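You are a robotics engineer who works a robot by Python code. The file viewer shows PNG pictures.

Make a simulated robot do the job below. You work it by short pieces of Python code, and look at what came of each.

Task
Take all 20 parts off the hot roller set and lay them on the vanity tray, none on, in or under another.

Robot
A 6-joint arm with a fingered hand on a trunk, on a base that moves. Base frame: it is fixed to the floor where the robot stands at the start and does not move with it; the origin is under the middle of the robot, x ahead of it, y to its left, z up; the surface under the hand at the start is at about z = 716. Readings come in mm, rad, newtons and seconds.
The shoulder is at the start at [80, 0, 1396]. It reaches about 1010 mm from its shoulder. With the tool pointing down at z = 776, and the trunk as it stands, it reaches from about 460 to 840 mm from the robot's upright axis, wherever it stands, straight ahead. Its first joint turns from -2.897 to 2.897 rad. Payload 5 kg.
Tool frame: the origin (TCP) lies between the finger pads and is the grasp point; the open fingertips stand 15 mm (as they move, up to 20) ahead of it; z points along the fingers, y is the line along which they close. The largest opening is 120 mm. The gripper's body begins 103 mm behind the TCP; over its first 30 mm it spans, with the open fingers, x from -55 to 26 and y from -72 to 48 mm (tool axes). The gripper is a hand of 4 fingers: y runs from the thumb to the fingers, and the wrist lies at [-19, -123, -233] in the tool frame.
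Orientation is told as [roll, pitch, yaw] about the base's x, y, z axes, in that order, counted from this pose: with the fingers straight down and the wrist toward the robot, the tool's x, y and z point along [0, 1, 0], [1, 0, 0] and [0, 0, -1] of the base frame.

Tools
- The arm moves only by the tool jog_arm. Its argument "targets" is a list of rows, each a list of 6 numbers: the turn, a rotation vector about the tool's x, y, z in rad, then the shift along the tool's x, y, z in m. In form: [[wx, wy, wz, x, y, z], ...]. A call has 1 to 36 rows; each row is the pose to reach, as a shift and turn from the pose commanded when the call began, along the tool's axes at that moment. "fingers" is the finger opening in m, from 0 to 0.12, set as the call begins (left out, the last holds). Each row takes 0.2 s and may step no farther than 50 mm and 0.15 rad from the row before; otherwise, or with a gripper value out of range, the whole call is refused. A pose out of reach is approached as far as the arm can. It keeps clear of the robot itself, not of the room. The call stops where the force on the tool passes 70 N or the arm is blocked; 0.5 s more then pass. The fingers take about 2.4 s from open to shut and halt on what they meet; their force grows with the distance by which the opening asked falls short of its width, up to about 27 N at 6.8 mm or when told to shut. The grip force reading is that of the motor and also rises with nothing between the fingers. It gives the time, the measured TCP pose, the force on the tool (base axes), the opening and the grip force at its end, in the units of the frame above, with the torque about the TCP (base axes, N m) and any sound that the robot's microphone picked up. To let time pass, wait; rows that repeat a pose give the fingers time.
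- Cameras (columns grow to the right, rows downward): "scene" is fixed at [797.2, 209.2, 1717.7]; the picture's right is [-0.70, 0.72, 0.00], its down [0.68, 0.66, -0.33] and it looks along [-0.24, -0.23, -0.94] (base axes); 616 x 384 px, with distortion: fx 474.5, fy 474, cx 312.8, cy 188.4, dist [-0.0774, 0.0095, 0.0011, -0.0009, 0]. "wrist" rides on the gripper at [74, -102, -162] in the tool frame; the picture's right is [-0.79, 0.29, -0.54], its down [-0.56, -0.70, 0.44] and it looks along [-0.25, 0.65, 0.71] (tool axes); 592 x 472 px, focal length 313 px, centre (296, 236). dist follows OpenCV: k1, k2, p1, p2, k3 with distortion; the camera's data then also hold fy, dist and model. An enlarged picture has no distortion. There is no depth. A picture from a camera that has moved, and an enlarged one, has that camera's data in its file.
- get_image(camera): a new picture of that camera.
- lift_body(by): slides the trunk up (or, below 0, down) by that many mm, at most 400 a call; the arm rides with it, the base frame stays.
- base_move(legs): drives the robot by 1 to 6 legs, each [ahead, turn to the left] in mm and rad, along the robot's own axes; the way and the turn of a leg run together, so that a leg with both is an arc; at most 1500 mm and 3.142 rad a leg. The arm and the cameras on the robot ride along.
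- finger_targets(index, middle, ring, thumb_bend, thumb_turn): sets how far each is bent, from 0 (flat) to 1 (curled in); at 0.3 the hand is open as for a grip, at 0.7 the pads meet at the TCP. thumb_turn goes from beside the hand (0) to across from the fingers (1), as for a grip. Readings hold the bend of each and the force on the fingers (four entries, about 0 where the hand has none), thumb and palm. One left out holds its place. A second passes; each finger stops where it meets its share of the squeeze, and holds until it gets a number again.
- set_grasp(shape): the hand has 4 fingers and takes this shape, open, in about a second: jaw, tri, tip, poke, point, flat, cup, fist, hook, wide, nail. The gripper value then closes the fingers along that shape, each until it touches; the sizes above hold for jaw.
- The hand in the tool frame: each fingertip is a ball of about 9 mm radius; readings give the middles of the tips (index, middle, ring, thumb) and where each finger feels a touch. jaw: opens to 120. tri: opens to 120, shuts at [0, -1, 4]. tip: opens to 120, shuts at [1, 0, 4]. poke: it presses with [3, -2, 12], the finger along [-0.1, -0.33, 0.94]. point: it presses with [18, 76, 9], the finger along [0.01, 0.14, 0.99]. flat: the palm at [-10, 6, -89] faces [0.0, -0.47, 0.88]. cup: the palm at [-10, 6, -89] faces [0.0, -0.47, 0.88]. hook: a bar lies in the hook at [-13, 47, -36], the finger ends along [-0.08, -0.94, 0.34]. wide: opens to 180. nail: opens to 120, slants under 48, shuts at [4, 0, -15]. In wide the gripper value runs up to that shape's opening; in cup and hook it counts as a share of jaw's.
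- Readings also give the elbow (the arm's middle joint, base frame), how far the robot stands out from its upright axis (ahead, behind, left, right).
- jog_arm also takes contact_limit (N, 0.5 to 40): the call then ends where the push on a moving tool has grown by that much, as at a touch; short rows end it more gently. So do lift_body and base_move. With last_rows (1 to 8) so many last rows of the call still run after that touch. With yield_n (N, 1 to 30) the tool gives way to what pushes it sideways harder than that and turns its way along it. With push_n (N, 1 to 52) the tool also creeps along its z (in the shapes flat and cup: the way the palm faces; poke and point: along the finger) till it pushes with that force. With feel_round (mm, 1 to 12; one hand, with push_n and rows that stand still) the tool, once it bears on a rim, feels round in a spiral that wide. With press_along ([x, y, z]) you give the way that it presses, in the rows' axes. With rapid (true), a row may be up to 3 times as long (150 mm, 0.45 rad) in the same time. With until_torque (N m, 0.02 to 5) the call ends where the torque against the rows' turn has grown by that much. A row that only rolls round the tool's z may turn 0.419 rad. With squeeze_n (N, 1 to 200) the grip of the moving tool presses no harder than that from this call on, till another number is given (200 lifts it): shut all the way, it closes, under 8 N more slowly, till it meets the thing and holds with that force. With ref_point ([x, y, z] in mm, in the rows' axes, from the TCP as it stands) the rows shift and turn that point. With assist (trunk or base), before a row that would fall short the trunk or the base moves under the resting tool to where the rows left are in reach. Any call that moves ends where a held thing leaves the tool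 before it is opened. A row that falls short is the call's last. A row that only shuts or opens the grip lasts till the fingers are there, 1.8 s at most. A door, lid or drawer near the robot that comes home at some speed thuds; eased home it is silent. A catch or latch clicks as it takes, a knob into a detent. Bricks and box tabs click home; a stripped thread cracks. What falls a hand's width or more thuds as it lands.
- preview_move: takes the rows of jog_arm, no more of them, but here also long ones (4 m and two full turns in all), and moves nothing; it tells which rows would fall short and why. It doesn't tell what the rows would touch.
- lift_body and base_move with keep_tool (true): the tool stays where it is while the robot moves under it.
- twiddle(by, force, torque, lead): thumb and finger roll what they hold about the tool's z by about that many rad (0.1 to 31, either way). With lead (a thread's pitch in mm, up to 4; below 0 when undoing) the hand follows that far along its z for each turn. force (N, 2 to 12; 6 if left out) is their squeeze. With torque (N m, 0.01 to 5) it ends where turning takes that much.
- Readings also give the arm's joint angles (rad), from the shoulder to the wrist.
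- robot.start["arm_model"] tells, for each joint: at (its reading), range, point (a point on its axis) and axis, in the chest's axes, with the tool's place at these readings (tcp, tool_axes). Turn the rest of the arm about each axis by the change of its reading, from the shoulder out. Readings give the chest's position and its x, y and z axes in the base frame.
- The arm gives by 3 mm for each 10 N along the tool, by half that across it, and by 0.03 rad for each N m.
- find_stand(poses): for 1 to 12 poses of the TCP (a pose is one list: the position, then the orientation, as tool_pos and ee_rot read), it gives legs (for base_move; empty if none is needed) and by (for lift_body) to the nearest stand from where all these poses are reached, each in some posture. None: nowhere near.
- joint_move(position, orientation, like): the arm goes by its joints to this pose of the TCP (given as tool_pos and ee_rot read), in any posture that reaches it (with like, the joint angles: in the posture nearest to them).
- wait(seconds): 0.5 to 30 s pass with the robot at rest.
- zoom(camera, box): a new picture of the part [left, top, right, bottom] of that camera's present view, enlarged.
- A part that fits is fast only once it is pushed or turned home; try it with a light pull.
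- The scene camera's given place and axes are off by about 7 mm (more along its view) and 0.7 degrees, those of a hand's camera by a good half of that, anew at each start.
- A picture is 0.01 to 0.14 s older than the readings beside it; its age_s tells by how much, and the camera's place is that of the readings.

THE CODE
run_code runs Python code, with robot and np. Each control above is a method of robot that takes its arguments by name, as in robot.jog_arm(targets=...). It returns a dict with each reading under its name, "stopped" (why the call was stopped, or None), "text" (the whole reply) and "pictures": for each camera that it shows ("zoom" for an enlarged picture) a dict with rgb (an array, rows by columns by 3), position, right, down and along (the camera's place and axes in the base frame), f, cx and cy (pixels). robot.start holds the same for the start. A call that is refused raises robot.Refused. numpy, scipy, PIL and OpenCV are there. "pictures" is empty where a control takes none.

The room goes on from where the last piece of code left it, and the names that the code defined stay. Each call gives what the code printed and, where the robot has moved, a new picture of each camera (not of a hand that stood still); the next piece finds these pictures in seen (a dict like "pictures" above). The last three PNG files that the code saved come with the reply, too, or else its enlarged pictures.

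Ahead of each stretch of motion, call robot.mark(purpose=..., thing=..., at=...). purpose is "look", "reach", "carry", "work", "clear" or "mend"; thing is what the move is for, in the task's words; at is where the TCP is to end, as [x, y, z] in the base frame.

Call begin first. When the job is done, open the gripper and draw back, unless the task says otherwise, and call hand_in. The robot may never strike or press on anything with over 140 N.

Request:
begin()

```text
The code runs in /workdir/runs/start0.
time_s: 0.0
tool_pos: [427.7, 414.1, 1006.7]
ee_rot: [0.001, 0.0, -0.001]
contact_force: [-0.9, -0.1, -0.1]
moment: [-0.01, 0.01, 0.01]
gripper_width: 119.9
gripper_force: 0.1
shape: jaw
bend: [0.3, 0.3, 0.3, 0.3, 0.97]
finger forces: [0.0, 0.0, 0.0, 0.0, 0.0, 0.1]
fingertips: [[7.7, 68.6, 4.2], [-13.4, 69.1, 4.9], [-35.6, 69.7, -0.1], [-0.1, -69.6, 2.3]]
joint angles: [-1.056, 0.372, 0.0, 1.97, -0.592, -1.922, 0.726]
elbow: [170.1, 160.9, 1029.5]
trunk travel left (down, up): [-675.0, 165.0]
robot x, y, heading: [-0.7, -0.6, -0.004]
stands out: [519.0, 296.0, 506.0, 338.0]
chest position: [0.9, -0.9, 1396.3]
chest axes: [[1.0, 0.0, -0.0001], [0.0, 1.0, -0.0001], [0.0001, 0.0001, 1.0]]
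at 0 s; pictures: scene, wrist
```

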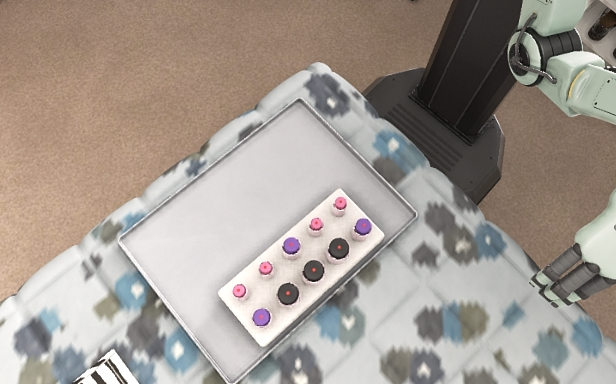

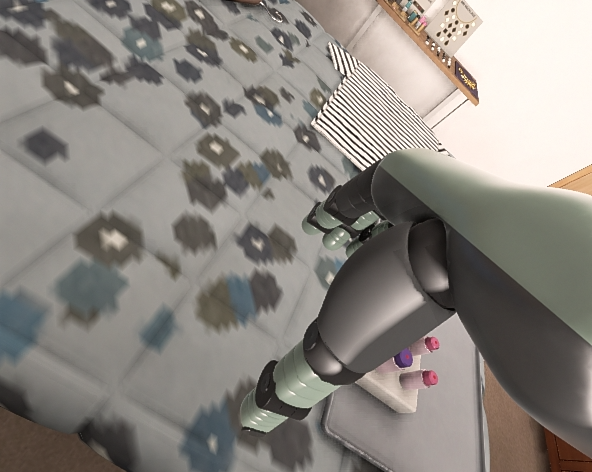

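```python
print(robot.start.keys())
print(robot.start['arm_model'])
for k,v in robot.start['pictures'].items():
    print(k,{a:b for a,b in v.items() if a!='rgb'})
r=robot.zoom(camera='scene',box=[200,170,400,360])
print(r['text'])
z=r['pictures']['zoom']
print({a:b for a,b in z.items() if a!='rgb'}, z['rgb'].shape)
r2=robot.zoom(camera='wrist',box=[320,300,500,460])
```

```text
dict_keys(['stopped', 'text', 'time_s', 'tool_pos', 'ee_rot', 'contact_force', 'moment', 'gripper_width', 'gripper_force', 'shape', 'bend', 'finger forces', 'fingertips', 'joint angles', 'elbow', 'trunk travel left (down, up)', 'robot x, y, heading', 'stands out', 'chest position', 'chest axes', 'pictures', 'arm_model'])
{'at': [-1.05558, 0.3721, 0.0, 1.97013, -0.59202, -1.92196, 0.72658], 'range': [[-2.86234, 2.86234], [-1.15192, 2.16421], [0.0, 0.0], [0.03491, 2.56563], [-2.86234, 2.86234], [-2.00713, 2.00713], [-3.00197, 3.00197]], 'point': [[79.9, -0.2, 105.1], [79.9, -0.2, 0.1], [101.8, 38.5, -113.7], [170.6, 160.0, -365.1], [222.3, 251.3, -317.0], [304.0, 395.5, -155.9], [346.1, 395.5, -211.7]], 'axis': [[0.0001, 0.0001, -1.0], [0.8702, -0.4927, 0.0], [0.0, 0.0, 0.0], [0.8702, -0.4927, 0.0], [0.3532, 0.6238, 0.6973], [0.5304, -0.7475, 0.4], [0.6021, 0.0, -0.7984]], 'slides': [False, False, False, False, False, False, False], 'tcp': [427.0, 414.9, -388.8], 'tool_axes': [[0.0, 1.0, 0.0], [1.0, 0.0, 0.0004], [0.0004, 0.0, -1.0]]}
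scene {'position': array([ 797.2,  209.2, 1717.7]), 'right': array([-0.6971,  0.717 ,  0.    ]), 'down': array([ 0.6774,  0.6585, -0.3279]), 'along': array([-0.2351, -0.2286, -0.9447]), 'f': 474.5, 'cx': 312.8, 'cy': 188.4, 'fy': 474.0, 'dist': array([-0.0774,  0.0095,  0.0011, -0.0009,  0.    ]), 'model': 'radial', 'age_s': 0.077}
wrist {'position': array([ 325.1,  488. , 1168.6]), 'right': array([ 0.2894, -0.7881,  0.5433]), 'down': array([-0.6992, -0.5617, -0.4423]), 'along': array([ 0.6538, -0.2519, -0.7136]), 'f': 312.6, 'cx': 296.0, 'cy': 236.0, 'age_s': 0.025}
2.00 times; it has an f, cx and cy of its own
{'position': array([ 797.2,  209.2, 1717.7]), 'right': array([-0.6971,  0.717 ,  0.    ]), 'down': array([ 0.6774,  0.6585, -0.3279]), 'along': array([-0.2351, -0.2286, -0.9447]), 'f': 949.0, 'cx': 333.7, 'cy': 37.0, 'age_s': 0.077} (385, 616, 3)
at 0 s; pictures: 002_zoom.png, 003_zoom.png
```

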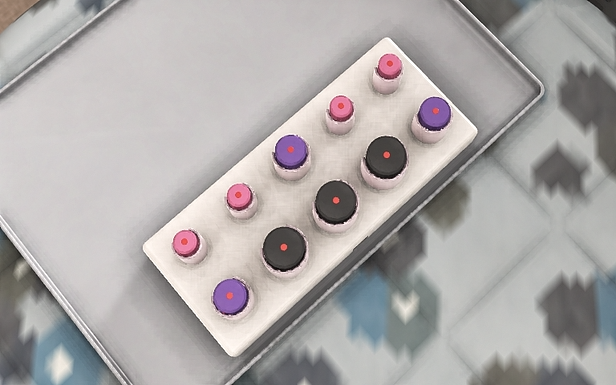

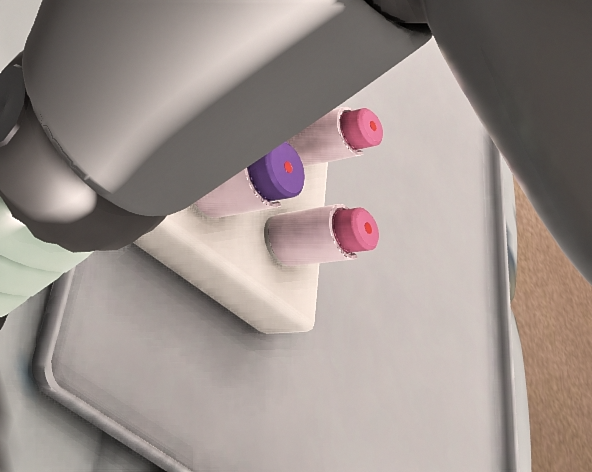

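```python
r=robot.zoom(camera='scene',box=[220,260,320,340])
r=robot.zoom(camera='scene',box=[280,215,380,290])
r2=robot.zoom(camera='wrist',box=[370,320,460,400])
```

```text
at 0 s; pictures: 004_zoom.png, 005_zoom.png, 006_zoom.png
```

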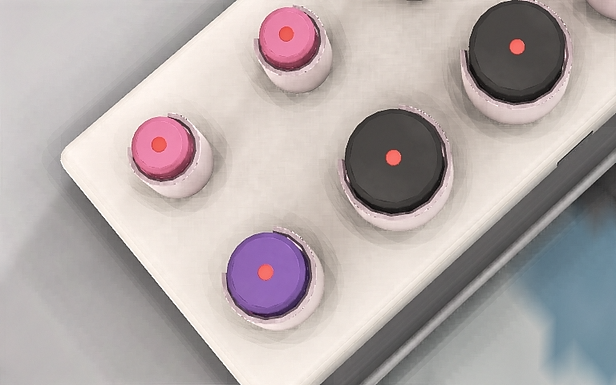

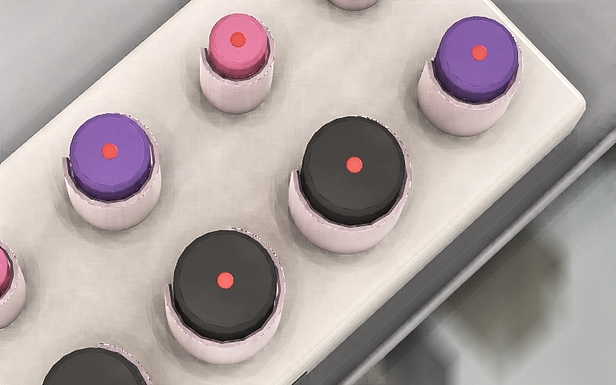

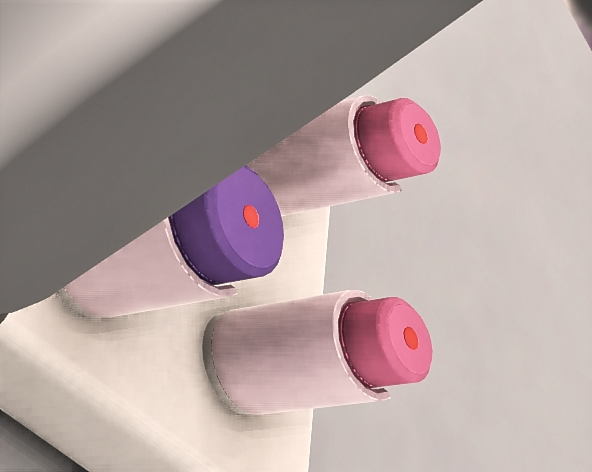

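```python
import cv2
from PIL import Image
from scipy.spatial.transform import Rotation as Rot
from scipy import ndimage as ndi
np.set_printoptions(precision=2,suppress=True,linewidth=150)
def ray(p,u,v):
    if 'dist' in p and p['dist'] is not None:
        K=np.array([[p['f'],0,p['cx']],[0,p.get('fy',p['f']),p['cy']],[0,0,1]])
        x,y=cv2.undistortPoints(np.array([[[u,v]]],float),K,np.array(p['dist']))[0,0]
    else:
        x=(u-p['cx'])/p['f'];y=(v-p['cy'])/p['f']
    d=x*np.array(p['right'])+y*np.array(p['down'])+np.array(p['along'])
    return np.array(p['position'],float),d/np.linalg.norm(d)
def onz(p,u,v,z):
    o,d=ray(p,u,v);return o+d*(z-o[2])/d[2]
def proj(p,X):
    X=np.atleast_2d(X)-p['position']
    c=np.stack([X@p['right'],X@p['down'],X@p['along']],1)
    if 'dist' in p and p['dist'] is not None:
        K=np.array([[p['f'],0,p['cx']],[0,p.get('fy',p['f']),p['cy']],[0,0,1]])
        return cv2.projectPoints(c,np.zeros(3),np.zeros(3),K,np.array(p['dist']))[0][:,0]
    return np.stack([p['cx']+p['f']*c[:,0]/c[:,2],p['cy']+p['f']*c[:,1]/c[:,2]],1)
def tri(rays):
    A=np.zeros((3,3));b=np.zeros(3)
    for o,d in rays:
        M=np.eye(3)-np.outer(d,d);A+=M;b+=M@o
    X=np.linalg.solve(A,b)
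    return X,[np.linalg.norm(np.cross(X-o,d)) for o,d in rays]
def dots(p,mn=6):
    im=p['rgb'].astype(int)
    m=(im[...,0]>190)&(im[...,1]<125)&(im[...,2]-im[...,1]<14)&(im[...,0]-im[...,1]>100)
    l,n=ndi.label(m);out=[]
    for i in range(1,n+1):
        ys,xs=np.nonzero(l==i)
        if len(xs)>=mn: out.append((xs.mean(),ys.mean(),len(xs)))
    return out
def zm(cam,box): return robot.zoom(camera=cam,box=[int(b) for b in box])['pictures']['zoom']
zs=zm('scene',[220,185,385,335]); 
ds=dots(zs);print(ds)
zw=zm('wrist',[370,320,460,400]); dw=dots(zw);print(dw)
for a in dw:
    for b in ds:
        X,e=tri([ray(zw,*a[:2]),ray(zs,*b[:2])])
        if e[0]<10: print(np.round(a),np.round(b),X,np.round(e,1))
zt=zm('scene',[100,80,440,384])
```

```text
[(np.float64(405.3611111111111), np.float64(41.833333333333336), 36), (np.float64(343.0), np.float64(95.675), 40), (np.float64(463.25925925925924), np.float64(102.4074074074074), 27), (np.float64(279.0), np.float64(151.5), 26), (np.float64(401.0), np.float64(158.0), 37), (np.float64(212.8095238095238), np.float64(208.92857142857142), 42), (np.float64(336.7027027027027), np.float64(215.72972972972974), 37), (np.float64(144.0888888888889), np.float64(268.2888888888889), 45), (np.float64(269.95), np.float64(275.175), 40), (np.float64(201.38235294117646), np.float64(337.02941176470586), 34)]
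[(np.float64(420.98275862068965), np.float64(133.49425287356323), 174), (np.float64(250.67117117117118), np.float64(215.9954954954955), 222), (np.float64(411.27477477477476), np.float64(338.06756756756755), 222)]
[421. 133. 174.] [343.  96.  40.] [623.03  49.07 828.24] [2. 2.]
[421. 133. 174.] [463. 102.  27.] [575.83 122.24 883.3 ] [0.5 0.5]
[251. 216. 222.] [343.  96.  40.] [611.53  38.69 758.83] [5. 5.]
[251. 216. 222.] [463. 102.  27.] [563.33 118.3  829.4 ] [1.8 1.8]
[411. 338. 222.] [405.  42.  36.] [559.11  54.06 829.07] [2.3 2.3]
at 0 s; pictures: 007_zoom.png, 008_zoom.png, 009_zoom.png
```

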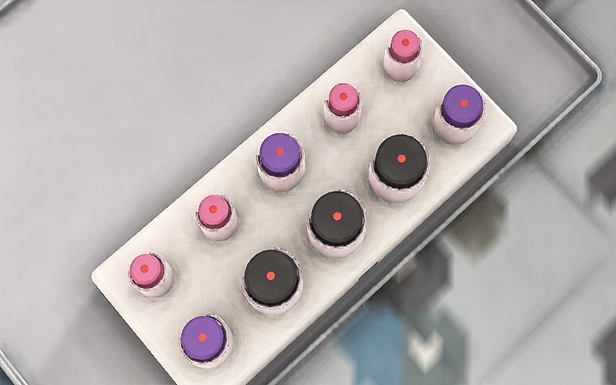

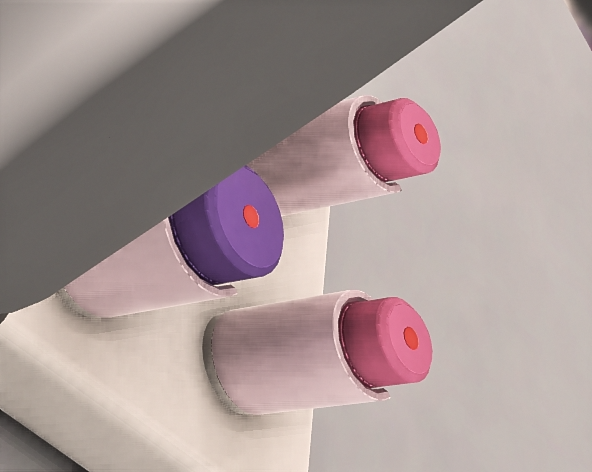

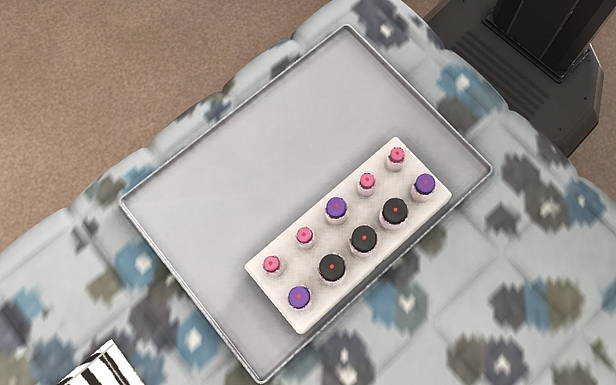

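```python
for d in ds: print(np.round(d[:2]),onz(zs,d[0],d[1],829))
zwf=robot.start['pictures']['wrist']; zsf=robot.start['pictures']['scene']
zw2=zm('wrist',[320,300,500,460])
# base corner top, tray corner
print('base corner', tri([ray(zw2,314,329),ray(zs,402,9)]))
print('tray corner', tri([ray(zw2,40,385),ray(zs,602,79)]))
for uv in [(348,24),(492,172),(260,384),(120,202)]:
    print('tray',onz(zt,*uv,730))
for uv in [(402,9),(518,128),(91,276)]:
    print('base',onz(zs,*uv,765))
Image.fromarray(zw2['rgb']).resize((1184,944),Image.LANCZOS).save('a.png')
Image.fromarray(zs['rgb']).resize((1232,770),Image.LANCZOS).save('b.png')
```

```text
[405.  42.] [557.25  52.47 829.  ]
[343.  96.] [621.72  47.79 829.  ]
[463. 102.] [561.83 116.96 829.  ]
[279. 152.] [686.19  43.44 829.  ]
[401. 158.] [626.07 112.37 829.  ]
[213. 209.] [750.65  38.92 829.  ]
[337. 216.] [690.54 107.93 829.  ]
[144. 268.] [815.35  34.24 829.  ]
[270. 275.] [755.13 103.23 829.  ]
[201. 337.] [819.74  98.94 829.  ]
base corner (array([522.91,  21.08, 766.14]), [np.float64(2.0333775753779215), np.float64(2.033377575377949)])
tray corner (array([438.53, 177.27, 731.59]), [np.float64(0.3389924640870193), np.float64(0.33899246408710415)])
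tray [ 407.56 -209.1   730.  ]
tray [440.8  177.64 730.  ]
tray [955.08 139.48 730.  ]
tray [ 927.33 -246.11  730.  ]
base [520.9  19.5 765. ]
base [529.85 156.38 765.  ]
base [849.41  -3.59 765.  ]
at 0 s; pictures: a.png, b.png
```

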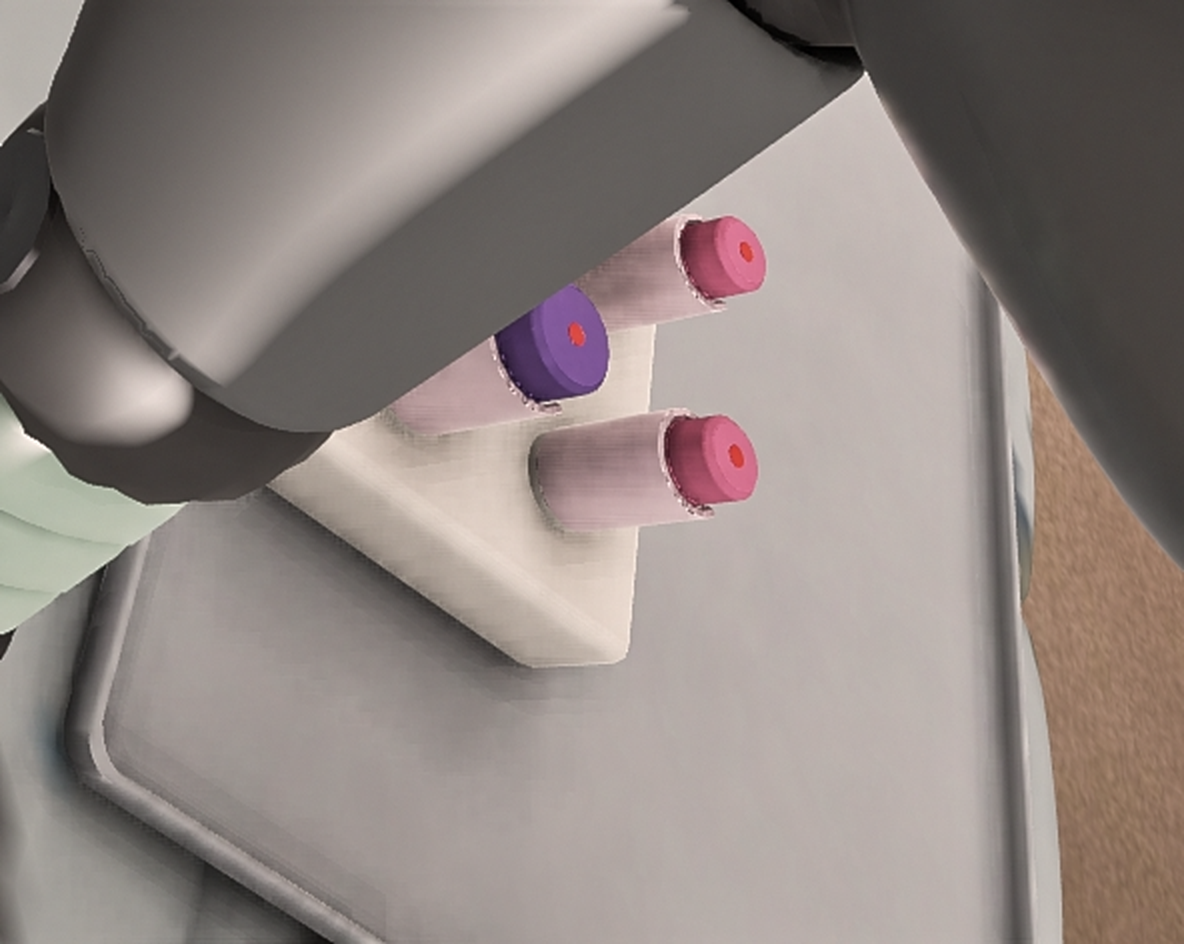

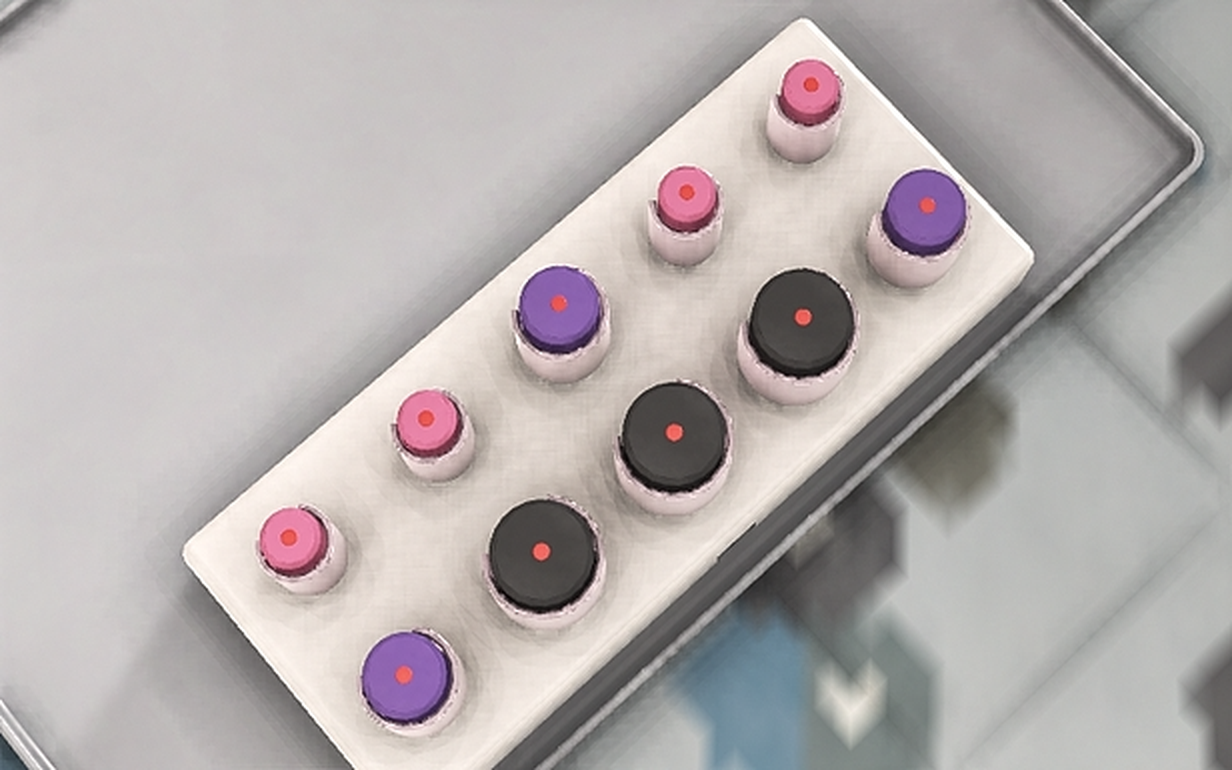

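```python
R0=np.array([[0,1,0],[1,0,0],[0,0,-1.]]).T
def Rof(rpy): return Rot.from_euler('xyz',rpy).as_matrix()@R0
def brief(r):
    print('t',r['time_s'],'stop',r['stopped'],'pos',r['tool_pos'],'rot',r['ee_rot'],'F',r['contact_force'],'w',r['gripper_width'],'g',r['gripper_force'],'ff',r['finger forces'])
for P in [[[557,52,825,0,0,0],[820,99,900,0,0,0],[820,99,805,0,0,0],[815,34,900,0,0,0]],
          [[480,-170,762,0,0,0],[480,-170,900,0,0,0],[860,-200,762,0,0,0],[860,-200,880,0,0,0]],
          [[820,-190,762,0,0,0],[820,-190,880,0,0,0]],[[480,-30,762,0,0,0],[480,-30,880,0,0,0]]]:
    print(robot.find_stand(poses=P)['text'])
robot.mark(purpose='reach',thing='pink roller',at=[557,52,830])
r=robot.set_grasp(shape='tip');print(r['text'])
```

```text
legs: []
by: -200.0
legs: [[0.0, -1.107], [670.8, 0.0], [0.0, 1.368]]
by: 0.0
legs: [[0.0, -1.211], [640.8, 0.0], [0.0, 1.211]]
by: -200.0
legs: []
by: 0.0
time_s: 0.9
tool_pos: [427.6, 414.1, 1006.8]
ee_rot: [0.001, 0.0, -0.001]
contact_force: [0.3, 0.3, 0.0]
moment: [-0.01, -0.02, 0.0]
gripper_width: 116.3
gripper_force: 0.1
shape: tip
bend: [0.32, 0.9, 0.94, 0.3, 0.97]
finger forces: [0.0, 0.0, 0.0, 0.0, 0.0, 0.0]
fingertips: [[0.1, 63.8, 4.5], [-12.1, -4.6, -50.2], [-33.2, -8.5, -62.7], [0.3, -70.1, 1.9]]
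joint angles: [-1.056, 0.372, 0.0, 1.97, -0.593, -1.922, 0.726]
elbow: [170.1, 160.9, 1029.5]
trunk travel left (down, up): [-675.0, 165.0]
robot x, y, heading: [-0.7, -0.6, -0.004]
stands out: [503.0, 296.0, 506.0, 338.0]
chest position: [0.8, -0.9, 1396.3]
chest axes: [[1.0, 0.0, 0.0], [0.0, 1.0, -0.0001], [0.0, 0.0001, 1.0]]
at 1 s; pictures: scene, wrist
```

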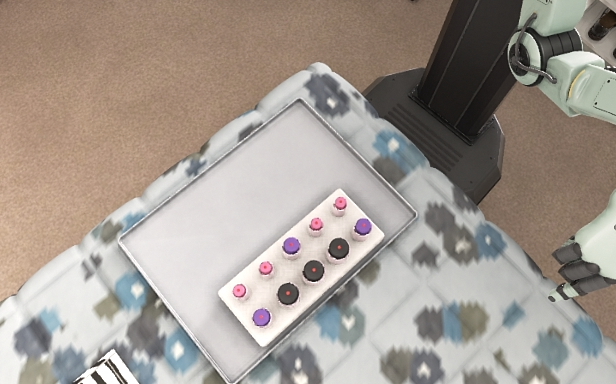

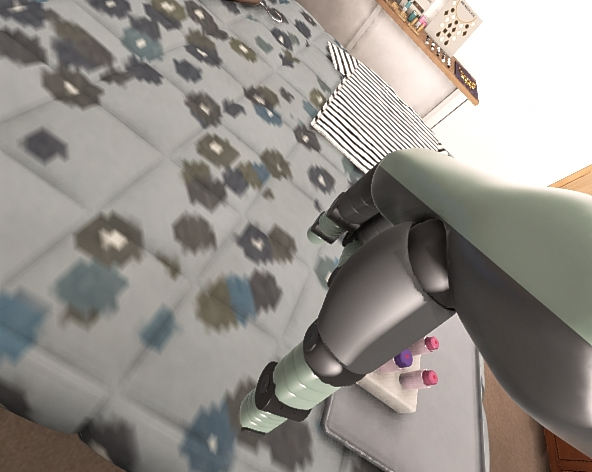

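```python
from scipy.optimize import least_squares
am=robot.start['arm_model']
AT=np.array(am['at']);PT=np.array(am['point']);AX=np.array(am['axis']);RG=np.array(am['range'])
act=[0,1,3,4,5,6]
def fk(q):
    R=np.eye(3);t=np.zeros(3)
    for i in act:
        Ri=Rot.from_rotvec(AX[i]/np.linalg.norm(AX[i])*(q[i]-AT[i])).as_matrix()
        t=t+R@(PT[i]-Ri@PT[i]);R=R@Ri
    return R@np.array(am['tcp'])+t,R@np.array(am['tool_axes']).T
def ik(P,Rt,chest,q0=AT):
    def f(x):
        q=AT.copy();q[act]=x;p,R=fk(q)
        return np.r_[p+chest-P,300*Rot.from_matrix(R@Rt.T).as_rotvec()]
    s=least_squares(f,np.clip(q0[act],RG[act,0]+1e-3,RG[act,1]-1e-3),bounds=(RG[act,0],RG[act,1]))
    q=AT.copy();q[act]=s.x
    return q,np.linalg.norm(s.fun)
pts=[[557,52,825],[557,52,910],[562,117,910],[820,99,805],[820,99,910],[815,34,910],[470,-170,762],[470,-170,850],[470,-30,762],[470,-30,910],[860,-200,762],[860,-200,850],[860,-60,762],[860,-60,910]]
for dz in [0,-100,-200,-300]:
    print('dz',dz)
    for P in pts:
        q,e=ik(np.array(P,float),Rof([0,0,0]),np.array([0.8,-0.9,1396.3+dz]))
        print('  ',P,q,round(e,1))
```

```text
dz 0
   [557, 52, 825] [-0.09 -0.05  0.    1.94 -0.06 -1.25  0.1 ] 0.0
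   [557, 52, 910] [-0.09  0.02  0.    2.12 -0.06 -1.5   0.08] 0.0
   [562, 117, 910] [-0.27  0.06  0.    2.08 -0.16 -1.51  0.23] 0.0
   [820, 99, 805] [-0.13  0.68  0.    0.81 -0.1  -0.85  0.17] 0.0
   [820, 99, 910] [-0.13  0.67  0.    1.14 -0.09 -1.17  0.14] 0.0
   [815, 34, 910] [-0.03  0.64  0.    1.2  -0.02 -1.19  0.03] 0.0
   [470, -170, 762] [ 0.62 -0.13  0.    1.84  0.38 -1.18 -0.67] 0.0
   [470, -170, 850] [ 0.62 -0.1   0.    2.07  0.36 -1.43 -0.57] 0.0
   [470, -30, 762] [ 0.18 -0.27  0.    1.96  0.12 -1.05 -0.21] 0.0
   [470, -30, 910] [ 0.18 -0.18  0.    2.33  0.11 -1.51 -0.15] 0.0
   [860, -200, 762] [ 0.31  0.93  0.    0.21  0.36 -0.49 -0.57] 43.7
   [860, -200, 850] [ 0.32  1.05  0.    0.21  0.31 -0.65 -0.51] 7.3
   [860, -60, 762] [ 0.12  0.92  0.    0.21  0.14 -0.47 -0.22] 20.3
   [860, -60, 910] [ 0.12  0.8   0.    0.89  0.08 -1.05 -0.14] 0.0
dz -100
   [557, 52, 825] [-0.09  0.04  0.    2.15 -0.06 -1.55  0.08] 0.0
   [557, 52, 910] [-0.09  0.18  0.    2.28 -0.06 -1.82  0.06] 0.0
   [562, 117, 910] [-0.27  0.21  0.    2.23 -0.17 -1.81  0.18] 0.0
   [820, 99, 805] [-0.13  0.67  0.    1.13 -0.09 -1.16  0.14] 0.0
   [820, 99, 910] [-0.13  0.74  0.    1.31 -0.08 -1.41  0.12] 0.0
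   [815, 34, 910] [-0.03  0.71  0.    1.36 -0.02 -1.43  0.02] 0.0
   [470, -170, 762] [ 0.62 -0.09  0.    2.1   0.36 -1.46 -0.56] 0.0
   [470, -170, 850] [ 0.62  0.01  0.    2.27  0.36 -1.72 -0.46] 0.0
   [470, -30, 762] [ 0.18 -0.23  0.    2.22  0.11 -1.36 -0.17] 0.0
   [470, -30, 910] [ 0.18  0.01  0.    2.51  0.11 -1.88 -0.11] 0.0
   [860, -200, 762] [ 0.32  1.06  0.    0.21  0.31 -0.67 -0.5 ] 3.0
   [860, -200, 850] [ 0.32  0.93  0.    0.75  0.22 -1.07 -0.37] 0.0
   [860, -60, 762] [ 0.12  0.81  0.    0.72  0.09 -0.9  -0.15] 0.0
   [860, -60, 910] [ 0.12  0.85  0.    1.1   0.07 -1.3  -0.11] 0.0
dz -200
   [557, 52, 825] [-0.09  0.21  0.    2.3  -0.06 -1.87  0.06] 0.0
   [557, 52, 910] [-0.09  0.34  0.    2.37 -0.06 -2.01  0.05] 25.9
   [562, 117, 910] [-0.27  0.38  0.    2.32 -0.18 -2.01  0.13] 22.7
   [820, 99, 805] [-0.13  0.73  0.    1.31 -0.08 -1.4   0.12] 0.0
   [820, 99, 910] [-0.13  0.86  0.    1.39 -0.08 -1.61  0.1 ] 0.0
   [815, 34, 910] [-0.03  0.84  0.    1.44 -0.02 -1.63  0.02] 0.0
   [470, -170, 762] [ 0.62  0.03  0.    2.29  0.36 -1.76 -0.44] 0.0
   [470, -170, 850] [ 0.62  0.2   0.    2.41  0.4  -2.01 -0.33] 6.3
   [470, -30, 762] [ 0.18 -0.1   0.    2.43  0.11 -1.7  -0.13] 0.0
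   [470, -30, 910] [ 0.2   0.16  0.    2.57  0.16 -2.01 -0.08] 49.0
   [860, -200, 762] [ 0.32  0.93  0.    0.78  0.21 -1.1  -0.36] 0.0
   [860, -200, 850] [ 0.32  0.98  0.    0.95  0.2  -1.31 -0.31] 0.0
   [860, -60, 762] [ 0.12  0.81  0.    1.02  0.08 -1.19 -0.12] 0.0
   [860, -60, 910] [ 0.12  0.95  0.    1.19  0.07 -1.5  -0.1 ] 0.0
dz -300
   [557, 52, 825] [-0.09  0.35  0.    2.38 -0.06 -2.01  0.05] 35.2
   [557, 52, 910] [-0.09  0.44  0.    2.42 -0.06 -2.01  0.04] 86.8
   [562, 117, 910] [-0.28  0.48  0.    2.36 -0.22 -2.01  0.1 ] 82.0
   [820, 99, 805] [-0.13  0.85  0.    1.39 -0.08 -1.6   0.1 ] 0.0
   [820, 99, 910] [-0.13  1.02  0.    1.4  -0.08 -1.77  0.09] 0.0
   [815, 34, 910] [-0.03  1.    0.    1.44 -0.02 -1.8   0.02] 0.0
   [470, -170, 762] [ 0.62  0.2   0.    2.42  0.41 -2.01 -0.32] 13.9
   [470, -170, 850] [ 0.65  0.28  0.    2.49  0.49 -2.01 -0.25] 68.1
   [470, -30, 762] [ 0.18  0.11  0.    2.57  0.13 -2.01 -0.09] 13.8
   [470, -30, 910] [ 0.26  0.3   0.    2.57  0.28 -2.01 -0.03] 117.2
   [860, -200, 762] [ 0.32  0.99  0.    0.96  0.2  -1.33 -0.31] 0.0
   [860, -200, 850] [ 0.32  1.09  0.    1.01  0.19 -1.48 -0.28] 0.0
   [860, -60, 762] [ 0.12  0.89  0.    1.16  0.07 -1.41 -0.11] 0.0
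   [860, -60, 910] [ 0.12  1.1   0.    1.19  0.07 -1.65 -0.09] 0.0
at 1 s; pictures: none, as the robot has not moved
```

```python
import pickle,time
S={'cmd':None,'rpy':np.zeros(3),'last':None}
LOG=[]   # (kind, picture, readings)
def sync(r):
    S['cmd']=np.array(r['tool_pos'],float);S['last']=r
def rows_for(poses):
    Rc=Rof(S['rpy']);out=[]
    for p in poses:
        Rt=Rof(p[3:6])
        w=Rot.from_matrix(Rc.T@Rt).as_rotvec();s=Rc.T@(np.array(p[:3])-S['cmd'])/1000
        out.append([float(a) for a in np.r_[w,s]])
    return out
def P6(p):
    p=list(p)
    if len(p)==3: return np.r_[p,S['rpy']]
    if len(p)==4: return np.r_[p[:3],0,0,p[3]]
    return np.array(p,float)
def plan(way,vmax=42,acc=16,rad=25,v0=0,v1=0,slow=None):
    W=[np.r_[S['cmd'],S['rpy']]]+[P6(w) for w in way]
    sc=np.array([1,1,1,330,330,330.]);W=[w*sc for w in W]
    pts=[W[0]]
    for i in range(1,len(W)-1):
        a,b,c=W[i-1],W[i],W[i+1]
        la,lc=np.linalg.norm(b-a),np.linalg.norm(c-b)
        if la<1e-6 or lc<1e-6: pts.append(b);continue
        rr=rad[i-1] if hasattr(rad,'__len__') else rad
        ra=min(rr,la*(0.5 if i>1 else 0.9));rc=min(rr,lc*(0.5 if i<len(W)-2 else 0.9))
        p0=b+(a-b)/la*ra;p2=b+(c-b)/lc*rc
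        for t in np.linspace(0,1,12): pts.append((1-t)**2*p0+2*t*(1-t)*b+t*t*p2)
    pts.append(W[-1]);pts=np.array(pts)
    s=np.r_[0,np.cumsum(np.linalg.norm(np.diff(pts,axis=0),axis=1))];L=s[-1]
    if L<0.3: return [W[-1]/sc]
    ss=np.linspace(0,L,400);Q=np.stack([np.interp(ss,s,pts[:,k]) for k in range(6)],1)
    v=np.full(400,float(vmax))
    if slow is not None: v=np.minimum(v,[slow(q/sc,a,L) for q,a in zip(Q,ss)])
    ds=L/399;v[0]=max(v0,1.5);v[-1]=max(v1,1.5)
    for i in range(1,400): v[i]=min(v[i],np.sqrt(v[i-1]**2+2*acc*ds))
    for i in range(398,-1,-1): v[i]=min(v[i],np.sqrt(v[i+1]**2+2*acc*ds))
    T=np.r_[0,np.cumsum(ds*2/(v[1:]+v[:-1]))];n=int(np.ceil(T[-1]))
    si=np.interp(np.arange(1,n+1)/n*T[-1],T,ss)
    return [np.array([np.interp(a,ss,Q[:,k]) for k in range(6)])/sc for a in si]
def run(poses,**kw):
    r=robot.jog_arm(targets=rows_for(poses),**kw)
    S['last']=r
    if r['stopped']:
        S['cmd']=np.array(r['tool_pos'],float)
        S['rpy']=np.array(poses[-1][3:6]) if np.abs(np.array(r['ee_rot'])-poses[-1][3:6]).max()<0.02 else np.array(r['ee_rot'],float)
    else:
        S['cmd']=np.array(poses[-1][:3],float);S['rpy']=np.array(poses[-1][3:6],float)
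    return r
def go(way,vmax=42,acc=16,rad=25,hold=0,slow=None,**kw):
    ps=plan(way,vmax,acc,rad,slow=slow);ps+= [ps[-1]]*hold
    return run(ps,**kw)
def snap(cam): return robot.get_image(camera=cam)['pictures'][cam]
V=[]
V.append(dict(name='start',r=robot.start,w=zw,s=zs))
robot.mark(purpose='reach',thing='pink roller',at=[557,52,828])
r=robot.lift_body(by=-100);sync(r);brief(r)
r=go([[520,180,900,0]],fingers=0.06);brief(r);print(r['fingertips'],r['chest position'])
w1=snap('wrist');s1=snap('scene')
V.append(dict(name='way1',r=r,w=w1,s=s1))
```

```text
t 2.7 stop None pos [426.0, 414.3, 907.6] rot [0.001, 0.0, -0.001] F [0.3, 0.1, 0.2] w 116.3 g 0.2 ff [0.0, 0.0, 0.0, 0.1, 0.0, 0.1]
t 4.8 stop None pos [521.4, 179.9, 899.9] rot [0.003, 0.0, -0.001] F [-1.2, -0.2, -0.9] w 60.1 g 0.0 ff [0.1, 0.1, 0.0, 0.1, 0.0, 0.1]
[[0.6, 38.8, 4.4], [-12.5, -4.5, -55.7], [-33.2, -7.7, -64.7], [-0.4, -40.4, 3.9]] [0.9, 0.4, 1297.4]
at 5 s; pictures: scene, wrist
```

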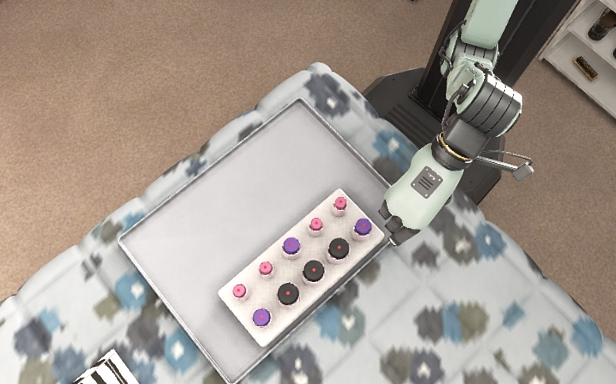

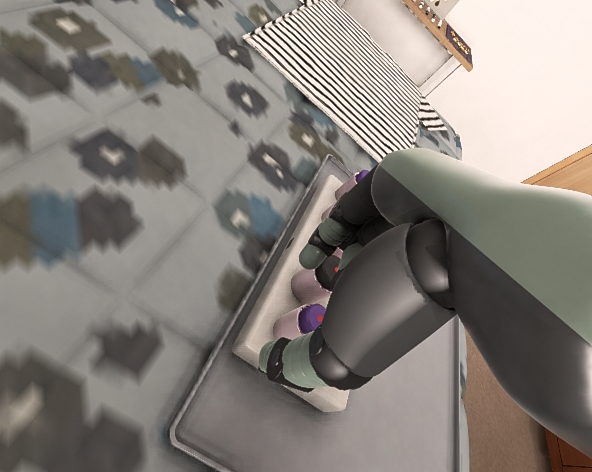

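```python
w1z=zm('wrist',[220,200,400,420]);s1z=zm('scene',[350,180,440,260])
V[-1].update(wz=w1z,sz=s1z)
r=go([[558,53,868,0]],slow=None);brief(r);print(r['fingertips'])
w2=snap('wrist');s2=snap('scene');w2z=zm('wrist',[210,200,380,410])
V.append(dict(name='hover',r=r,w=w2,s=s2,wz=w2z))
for n,p in [('a',w1z),('b',s1z),('c',w2z)]: Image.fromarray(p['rgb']).resize((p['rgb'].shape[1]*2,p['rgb'].shape[0]*2),Image.LANCZOS).save(n+'.png')
```

```text
t 6.4 stop None pos [559.4, 53.8, 868.5] rot [0.003, 0.0, -0.001] F [-0.2, 0.1, 0.4] w 60.1 g 0.1 ff [0.0, 0.0, 0.0, 0.0, 0.0, 0.1]
[[0.6, 38.8, 4.4], [-12.5, -4.5, -55.7], [-33.2, -7.7, -64.7], [-0.4, -40.4, 3.9]]
at 6 s; pictures: scene, wrist, a.png, b.png, c.png
```

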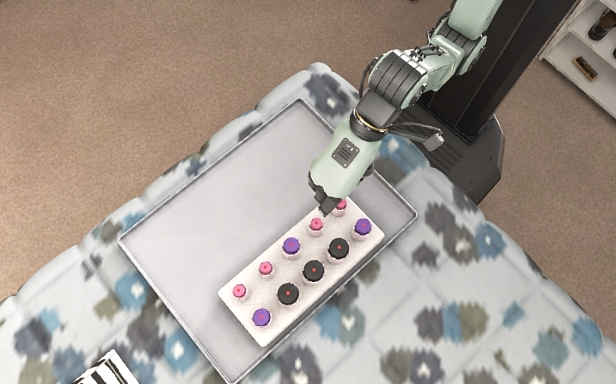

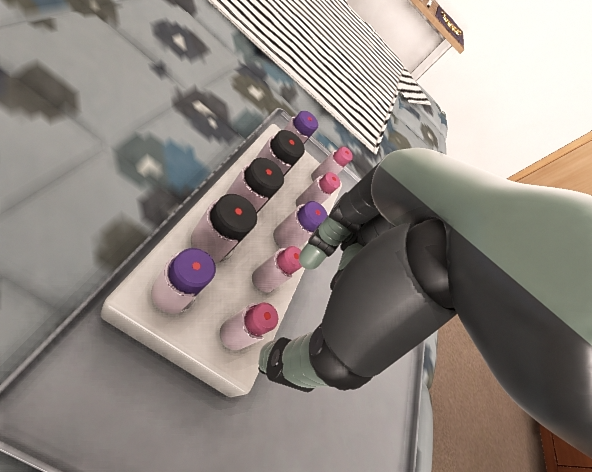

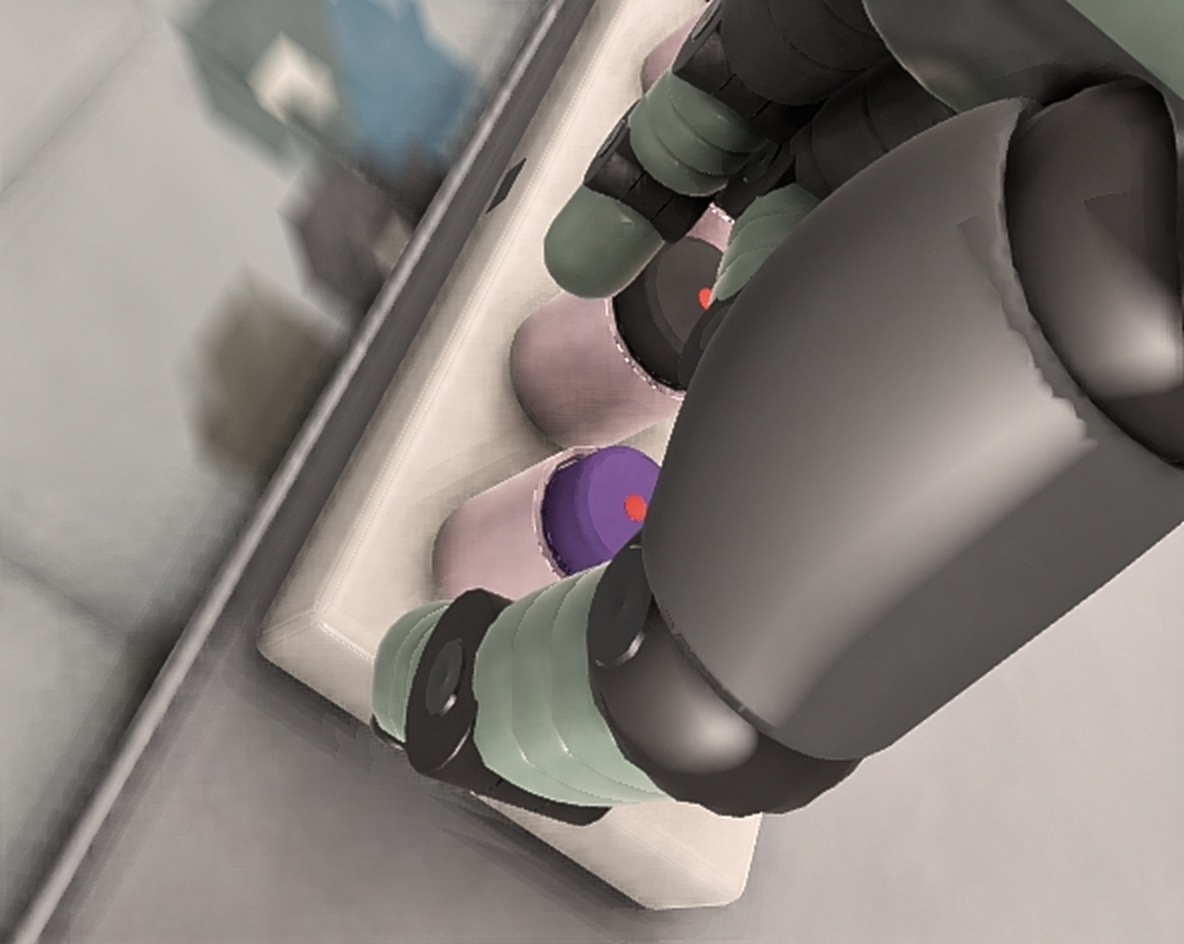

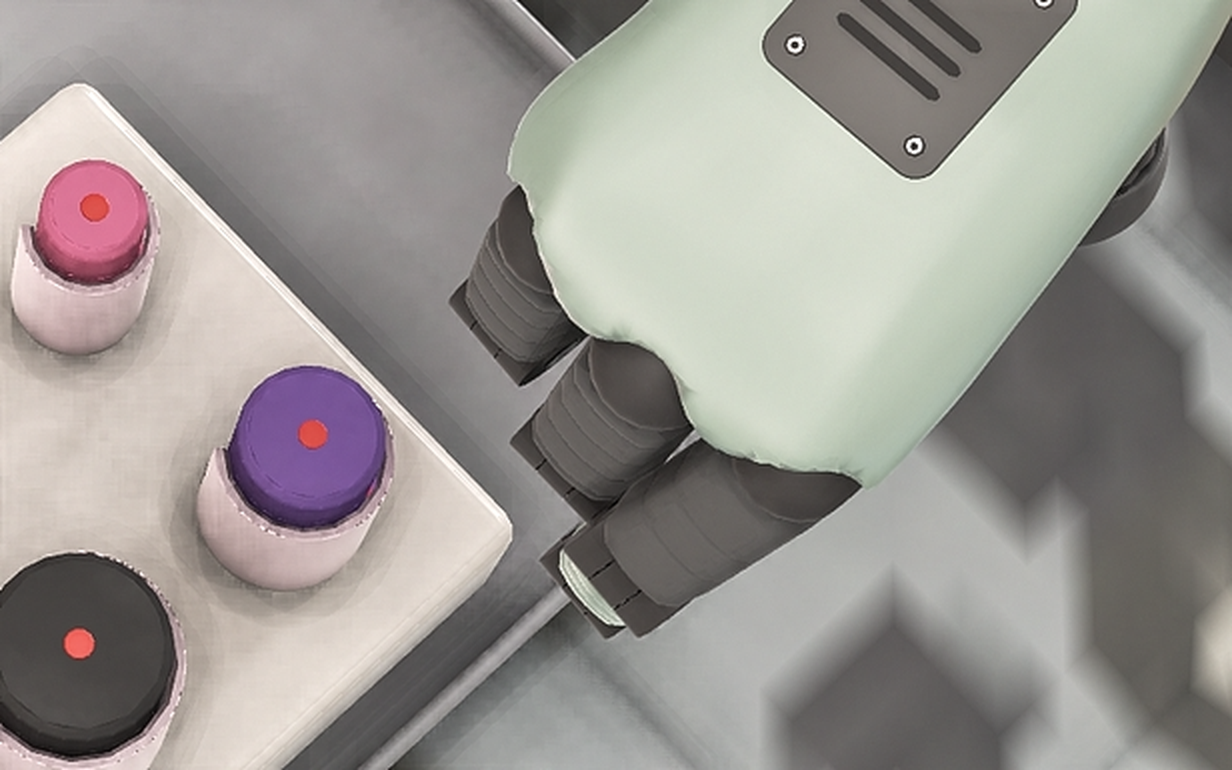

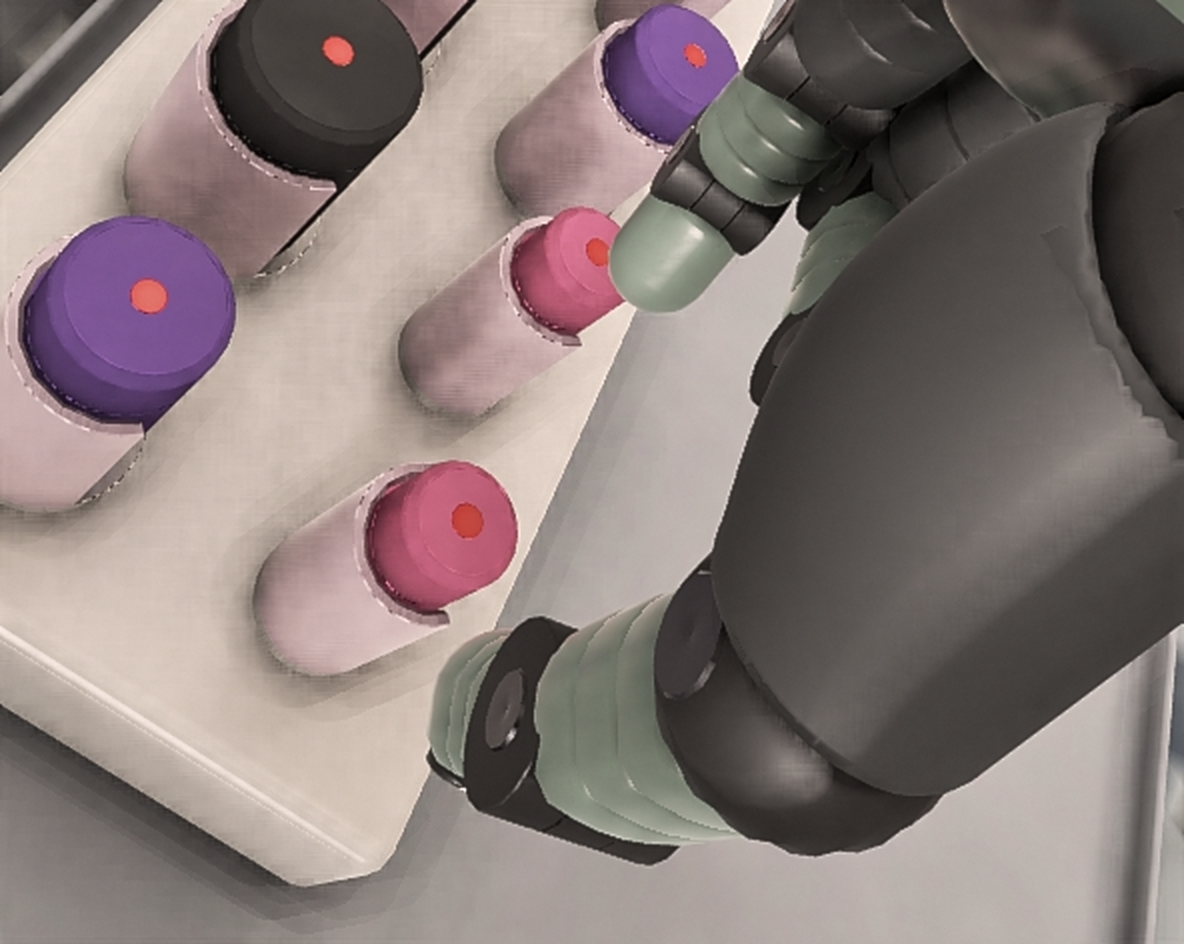

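```python
sync(r)
w2a=zm('wrist',[170,100,370,260]);w2b=zm('wrist',[160,200,340,350]);w2t=zm('wrist',[280,225,350,285])
G0=np.array([[557.25,52.47],[621.72,47.79],[686.19,43.44],[750.65,38.92],[815.35,34.24],[561.83,116.96],[626.07,112.37],[690.54,107.93],[755.13,103.23],[819.74,98.94]])
G0=np.c_[G0,np.full(10,829.)]
def dots2(p,X,win=10,rad_mm=3):
    """refine red dot centres near the projected points"""
    im=p['rgb'].astype(float);out={}
    for i,x in enumerate(X):
        u,v=proj(p,x)[0];sc=p['f']/((x-p['position'])@p['along'])
        best=None
        for d in dots(p,5):
            e=np.hypot(d[0]-u,d[1]-v)/sc
            if e<win and (best is None or e<best[0]): best=(e,d,d[2]/sc**2)
        if best: out[i]=(best[1][0],best[1][1],best[2])
    return out
for n,p in [('w2a',w2a),('w2b',w2b),('w1z',w1z),('zw',zw),('zs',zs)]:
    o=dots2(p,G0)
    print(n,p['f'])
    for i,d in o.items(): print('  ',i,np.round(d,1),onz(p,d[0],d[1],829)-G0[i])
tp=np.array(r['tool_pos'])+Rof(r['ee_rot'])@np.array(r['fingertips'][0])
print(proj(w2t,tp),w2t['f']/((tp-w2t['position'])@w2t['along']))
im=w2t['rgb'].copy();u,v=proj(w2t,tp)[0];sc=w2t['f']/((tp-w2t['position'])@w2t['along'])
im=cv2.resize(im,None,fx=2,fy=2);cv2.circle(im,(int(2*u),int(2*v)),int(2*9*sc),(255,0,0),1)
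Image.fromarray(im).save('a.png');Image.fromarray(w2a['rgb']).save('b.png');Image.fromarray(w2b['rgb']).save('c.png')
```

```text
w2a 922.1
   1 [373.3 460.   17.1] [1.09 0.71 0.  ]
   2 [437.1 330.9  13.4] [-1.09  0.47  0.  ]
   3 [485.2 232.3  14.3] [-3.47  0.65  0.  ]
   4 [523.4 154.3  12.8] [-5.92  0.95  0.  ]
   6 [197.4 323.6   4.2] [ 1.22 -0.04  0.  ]
   7 [291.9 211.5  14.7] [-1.32 -1.69  0.  ]
   8 [359.6 123.6  12.9] [-3.73 -1.31  0.  ]
   9 [413.2  55.    9.8] [-5.98 -1.59  0.  ]
w2b 983.5
   0 [349.8 364.5  18.8] [3.33 0.24 0.  ]
   1 [441.2 175.8  16.8] [1.11 0.76 0.  ]
   2 [509.4  38.4  14. ] [-1.1   0.48  0.  ]
   5 [127.  206.9  20.6] [ 3.17 -2.12  0.  ]
   6 [259.   34.6  14.8] [ 1.1  -1.73  0.  ]
w1z 670.6
   5 [317.5 253.4  15.7] [2.04 2.81 0.  ]
   6 [351.9 148.3   8.5] [-0.55  4.33  0.  ]
zw 1844.1
   0 [411.3 338.1  16.6] [3.08 3.85 0.  ]
   1 [421.  133.5  15.3] [1.55 4.24 0.  ]
   5 [250.7 216.   15.7] [2.72 2.66 0.  ]
zs 1205.9
   0 [405.4  41.8  21.5] [-0. -0.  0.]
   1 [343.   95.7  23.2] [-0.  0.  0.]
   2 [279.  151.5  14.6] [-0.  0.  0.]
   3 [212.8 208.9  22.8] [-0.  0.  0.]
   4 [144.1 268.3  23.7] [-0. -0.  0.]
   5 [463.3 102.4  15.6] [0. 0. 0.]
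   6 [401.  158.   20.7] [ 0. -0.  0.]
   7 [336.7 215.7  20.1] [0. 0. 0.]
   8 [270.  275.2  21. ] [-0. -0.  0.]
   9 [201.4 337.   17.3] [0. 0. 0.]
[[226.72 254.9 ]] 10.792545587550954
at 6 s; pictures: a.png, b.png, c.png
```

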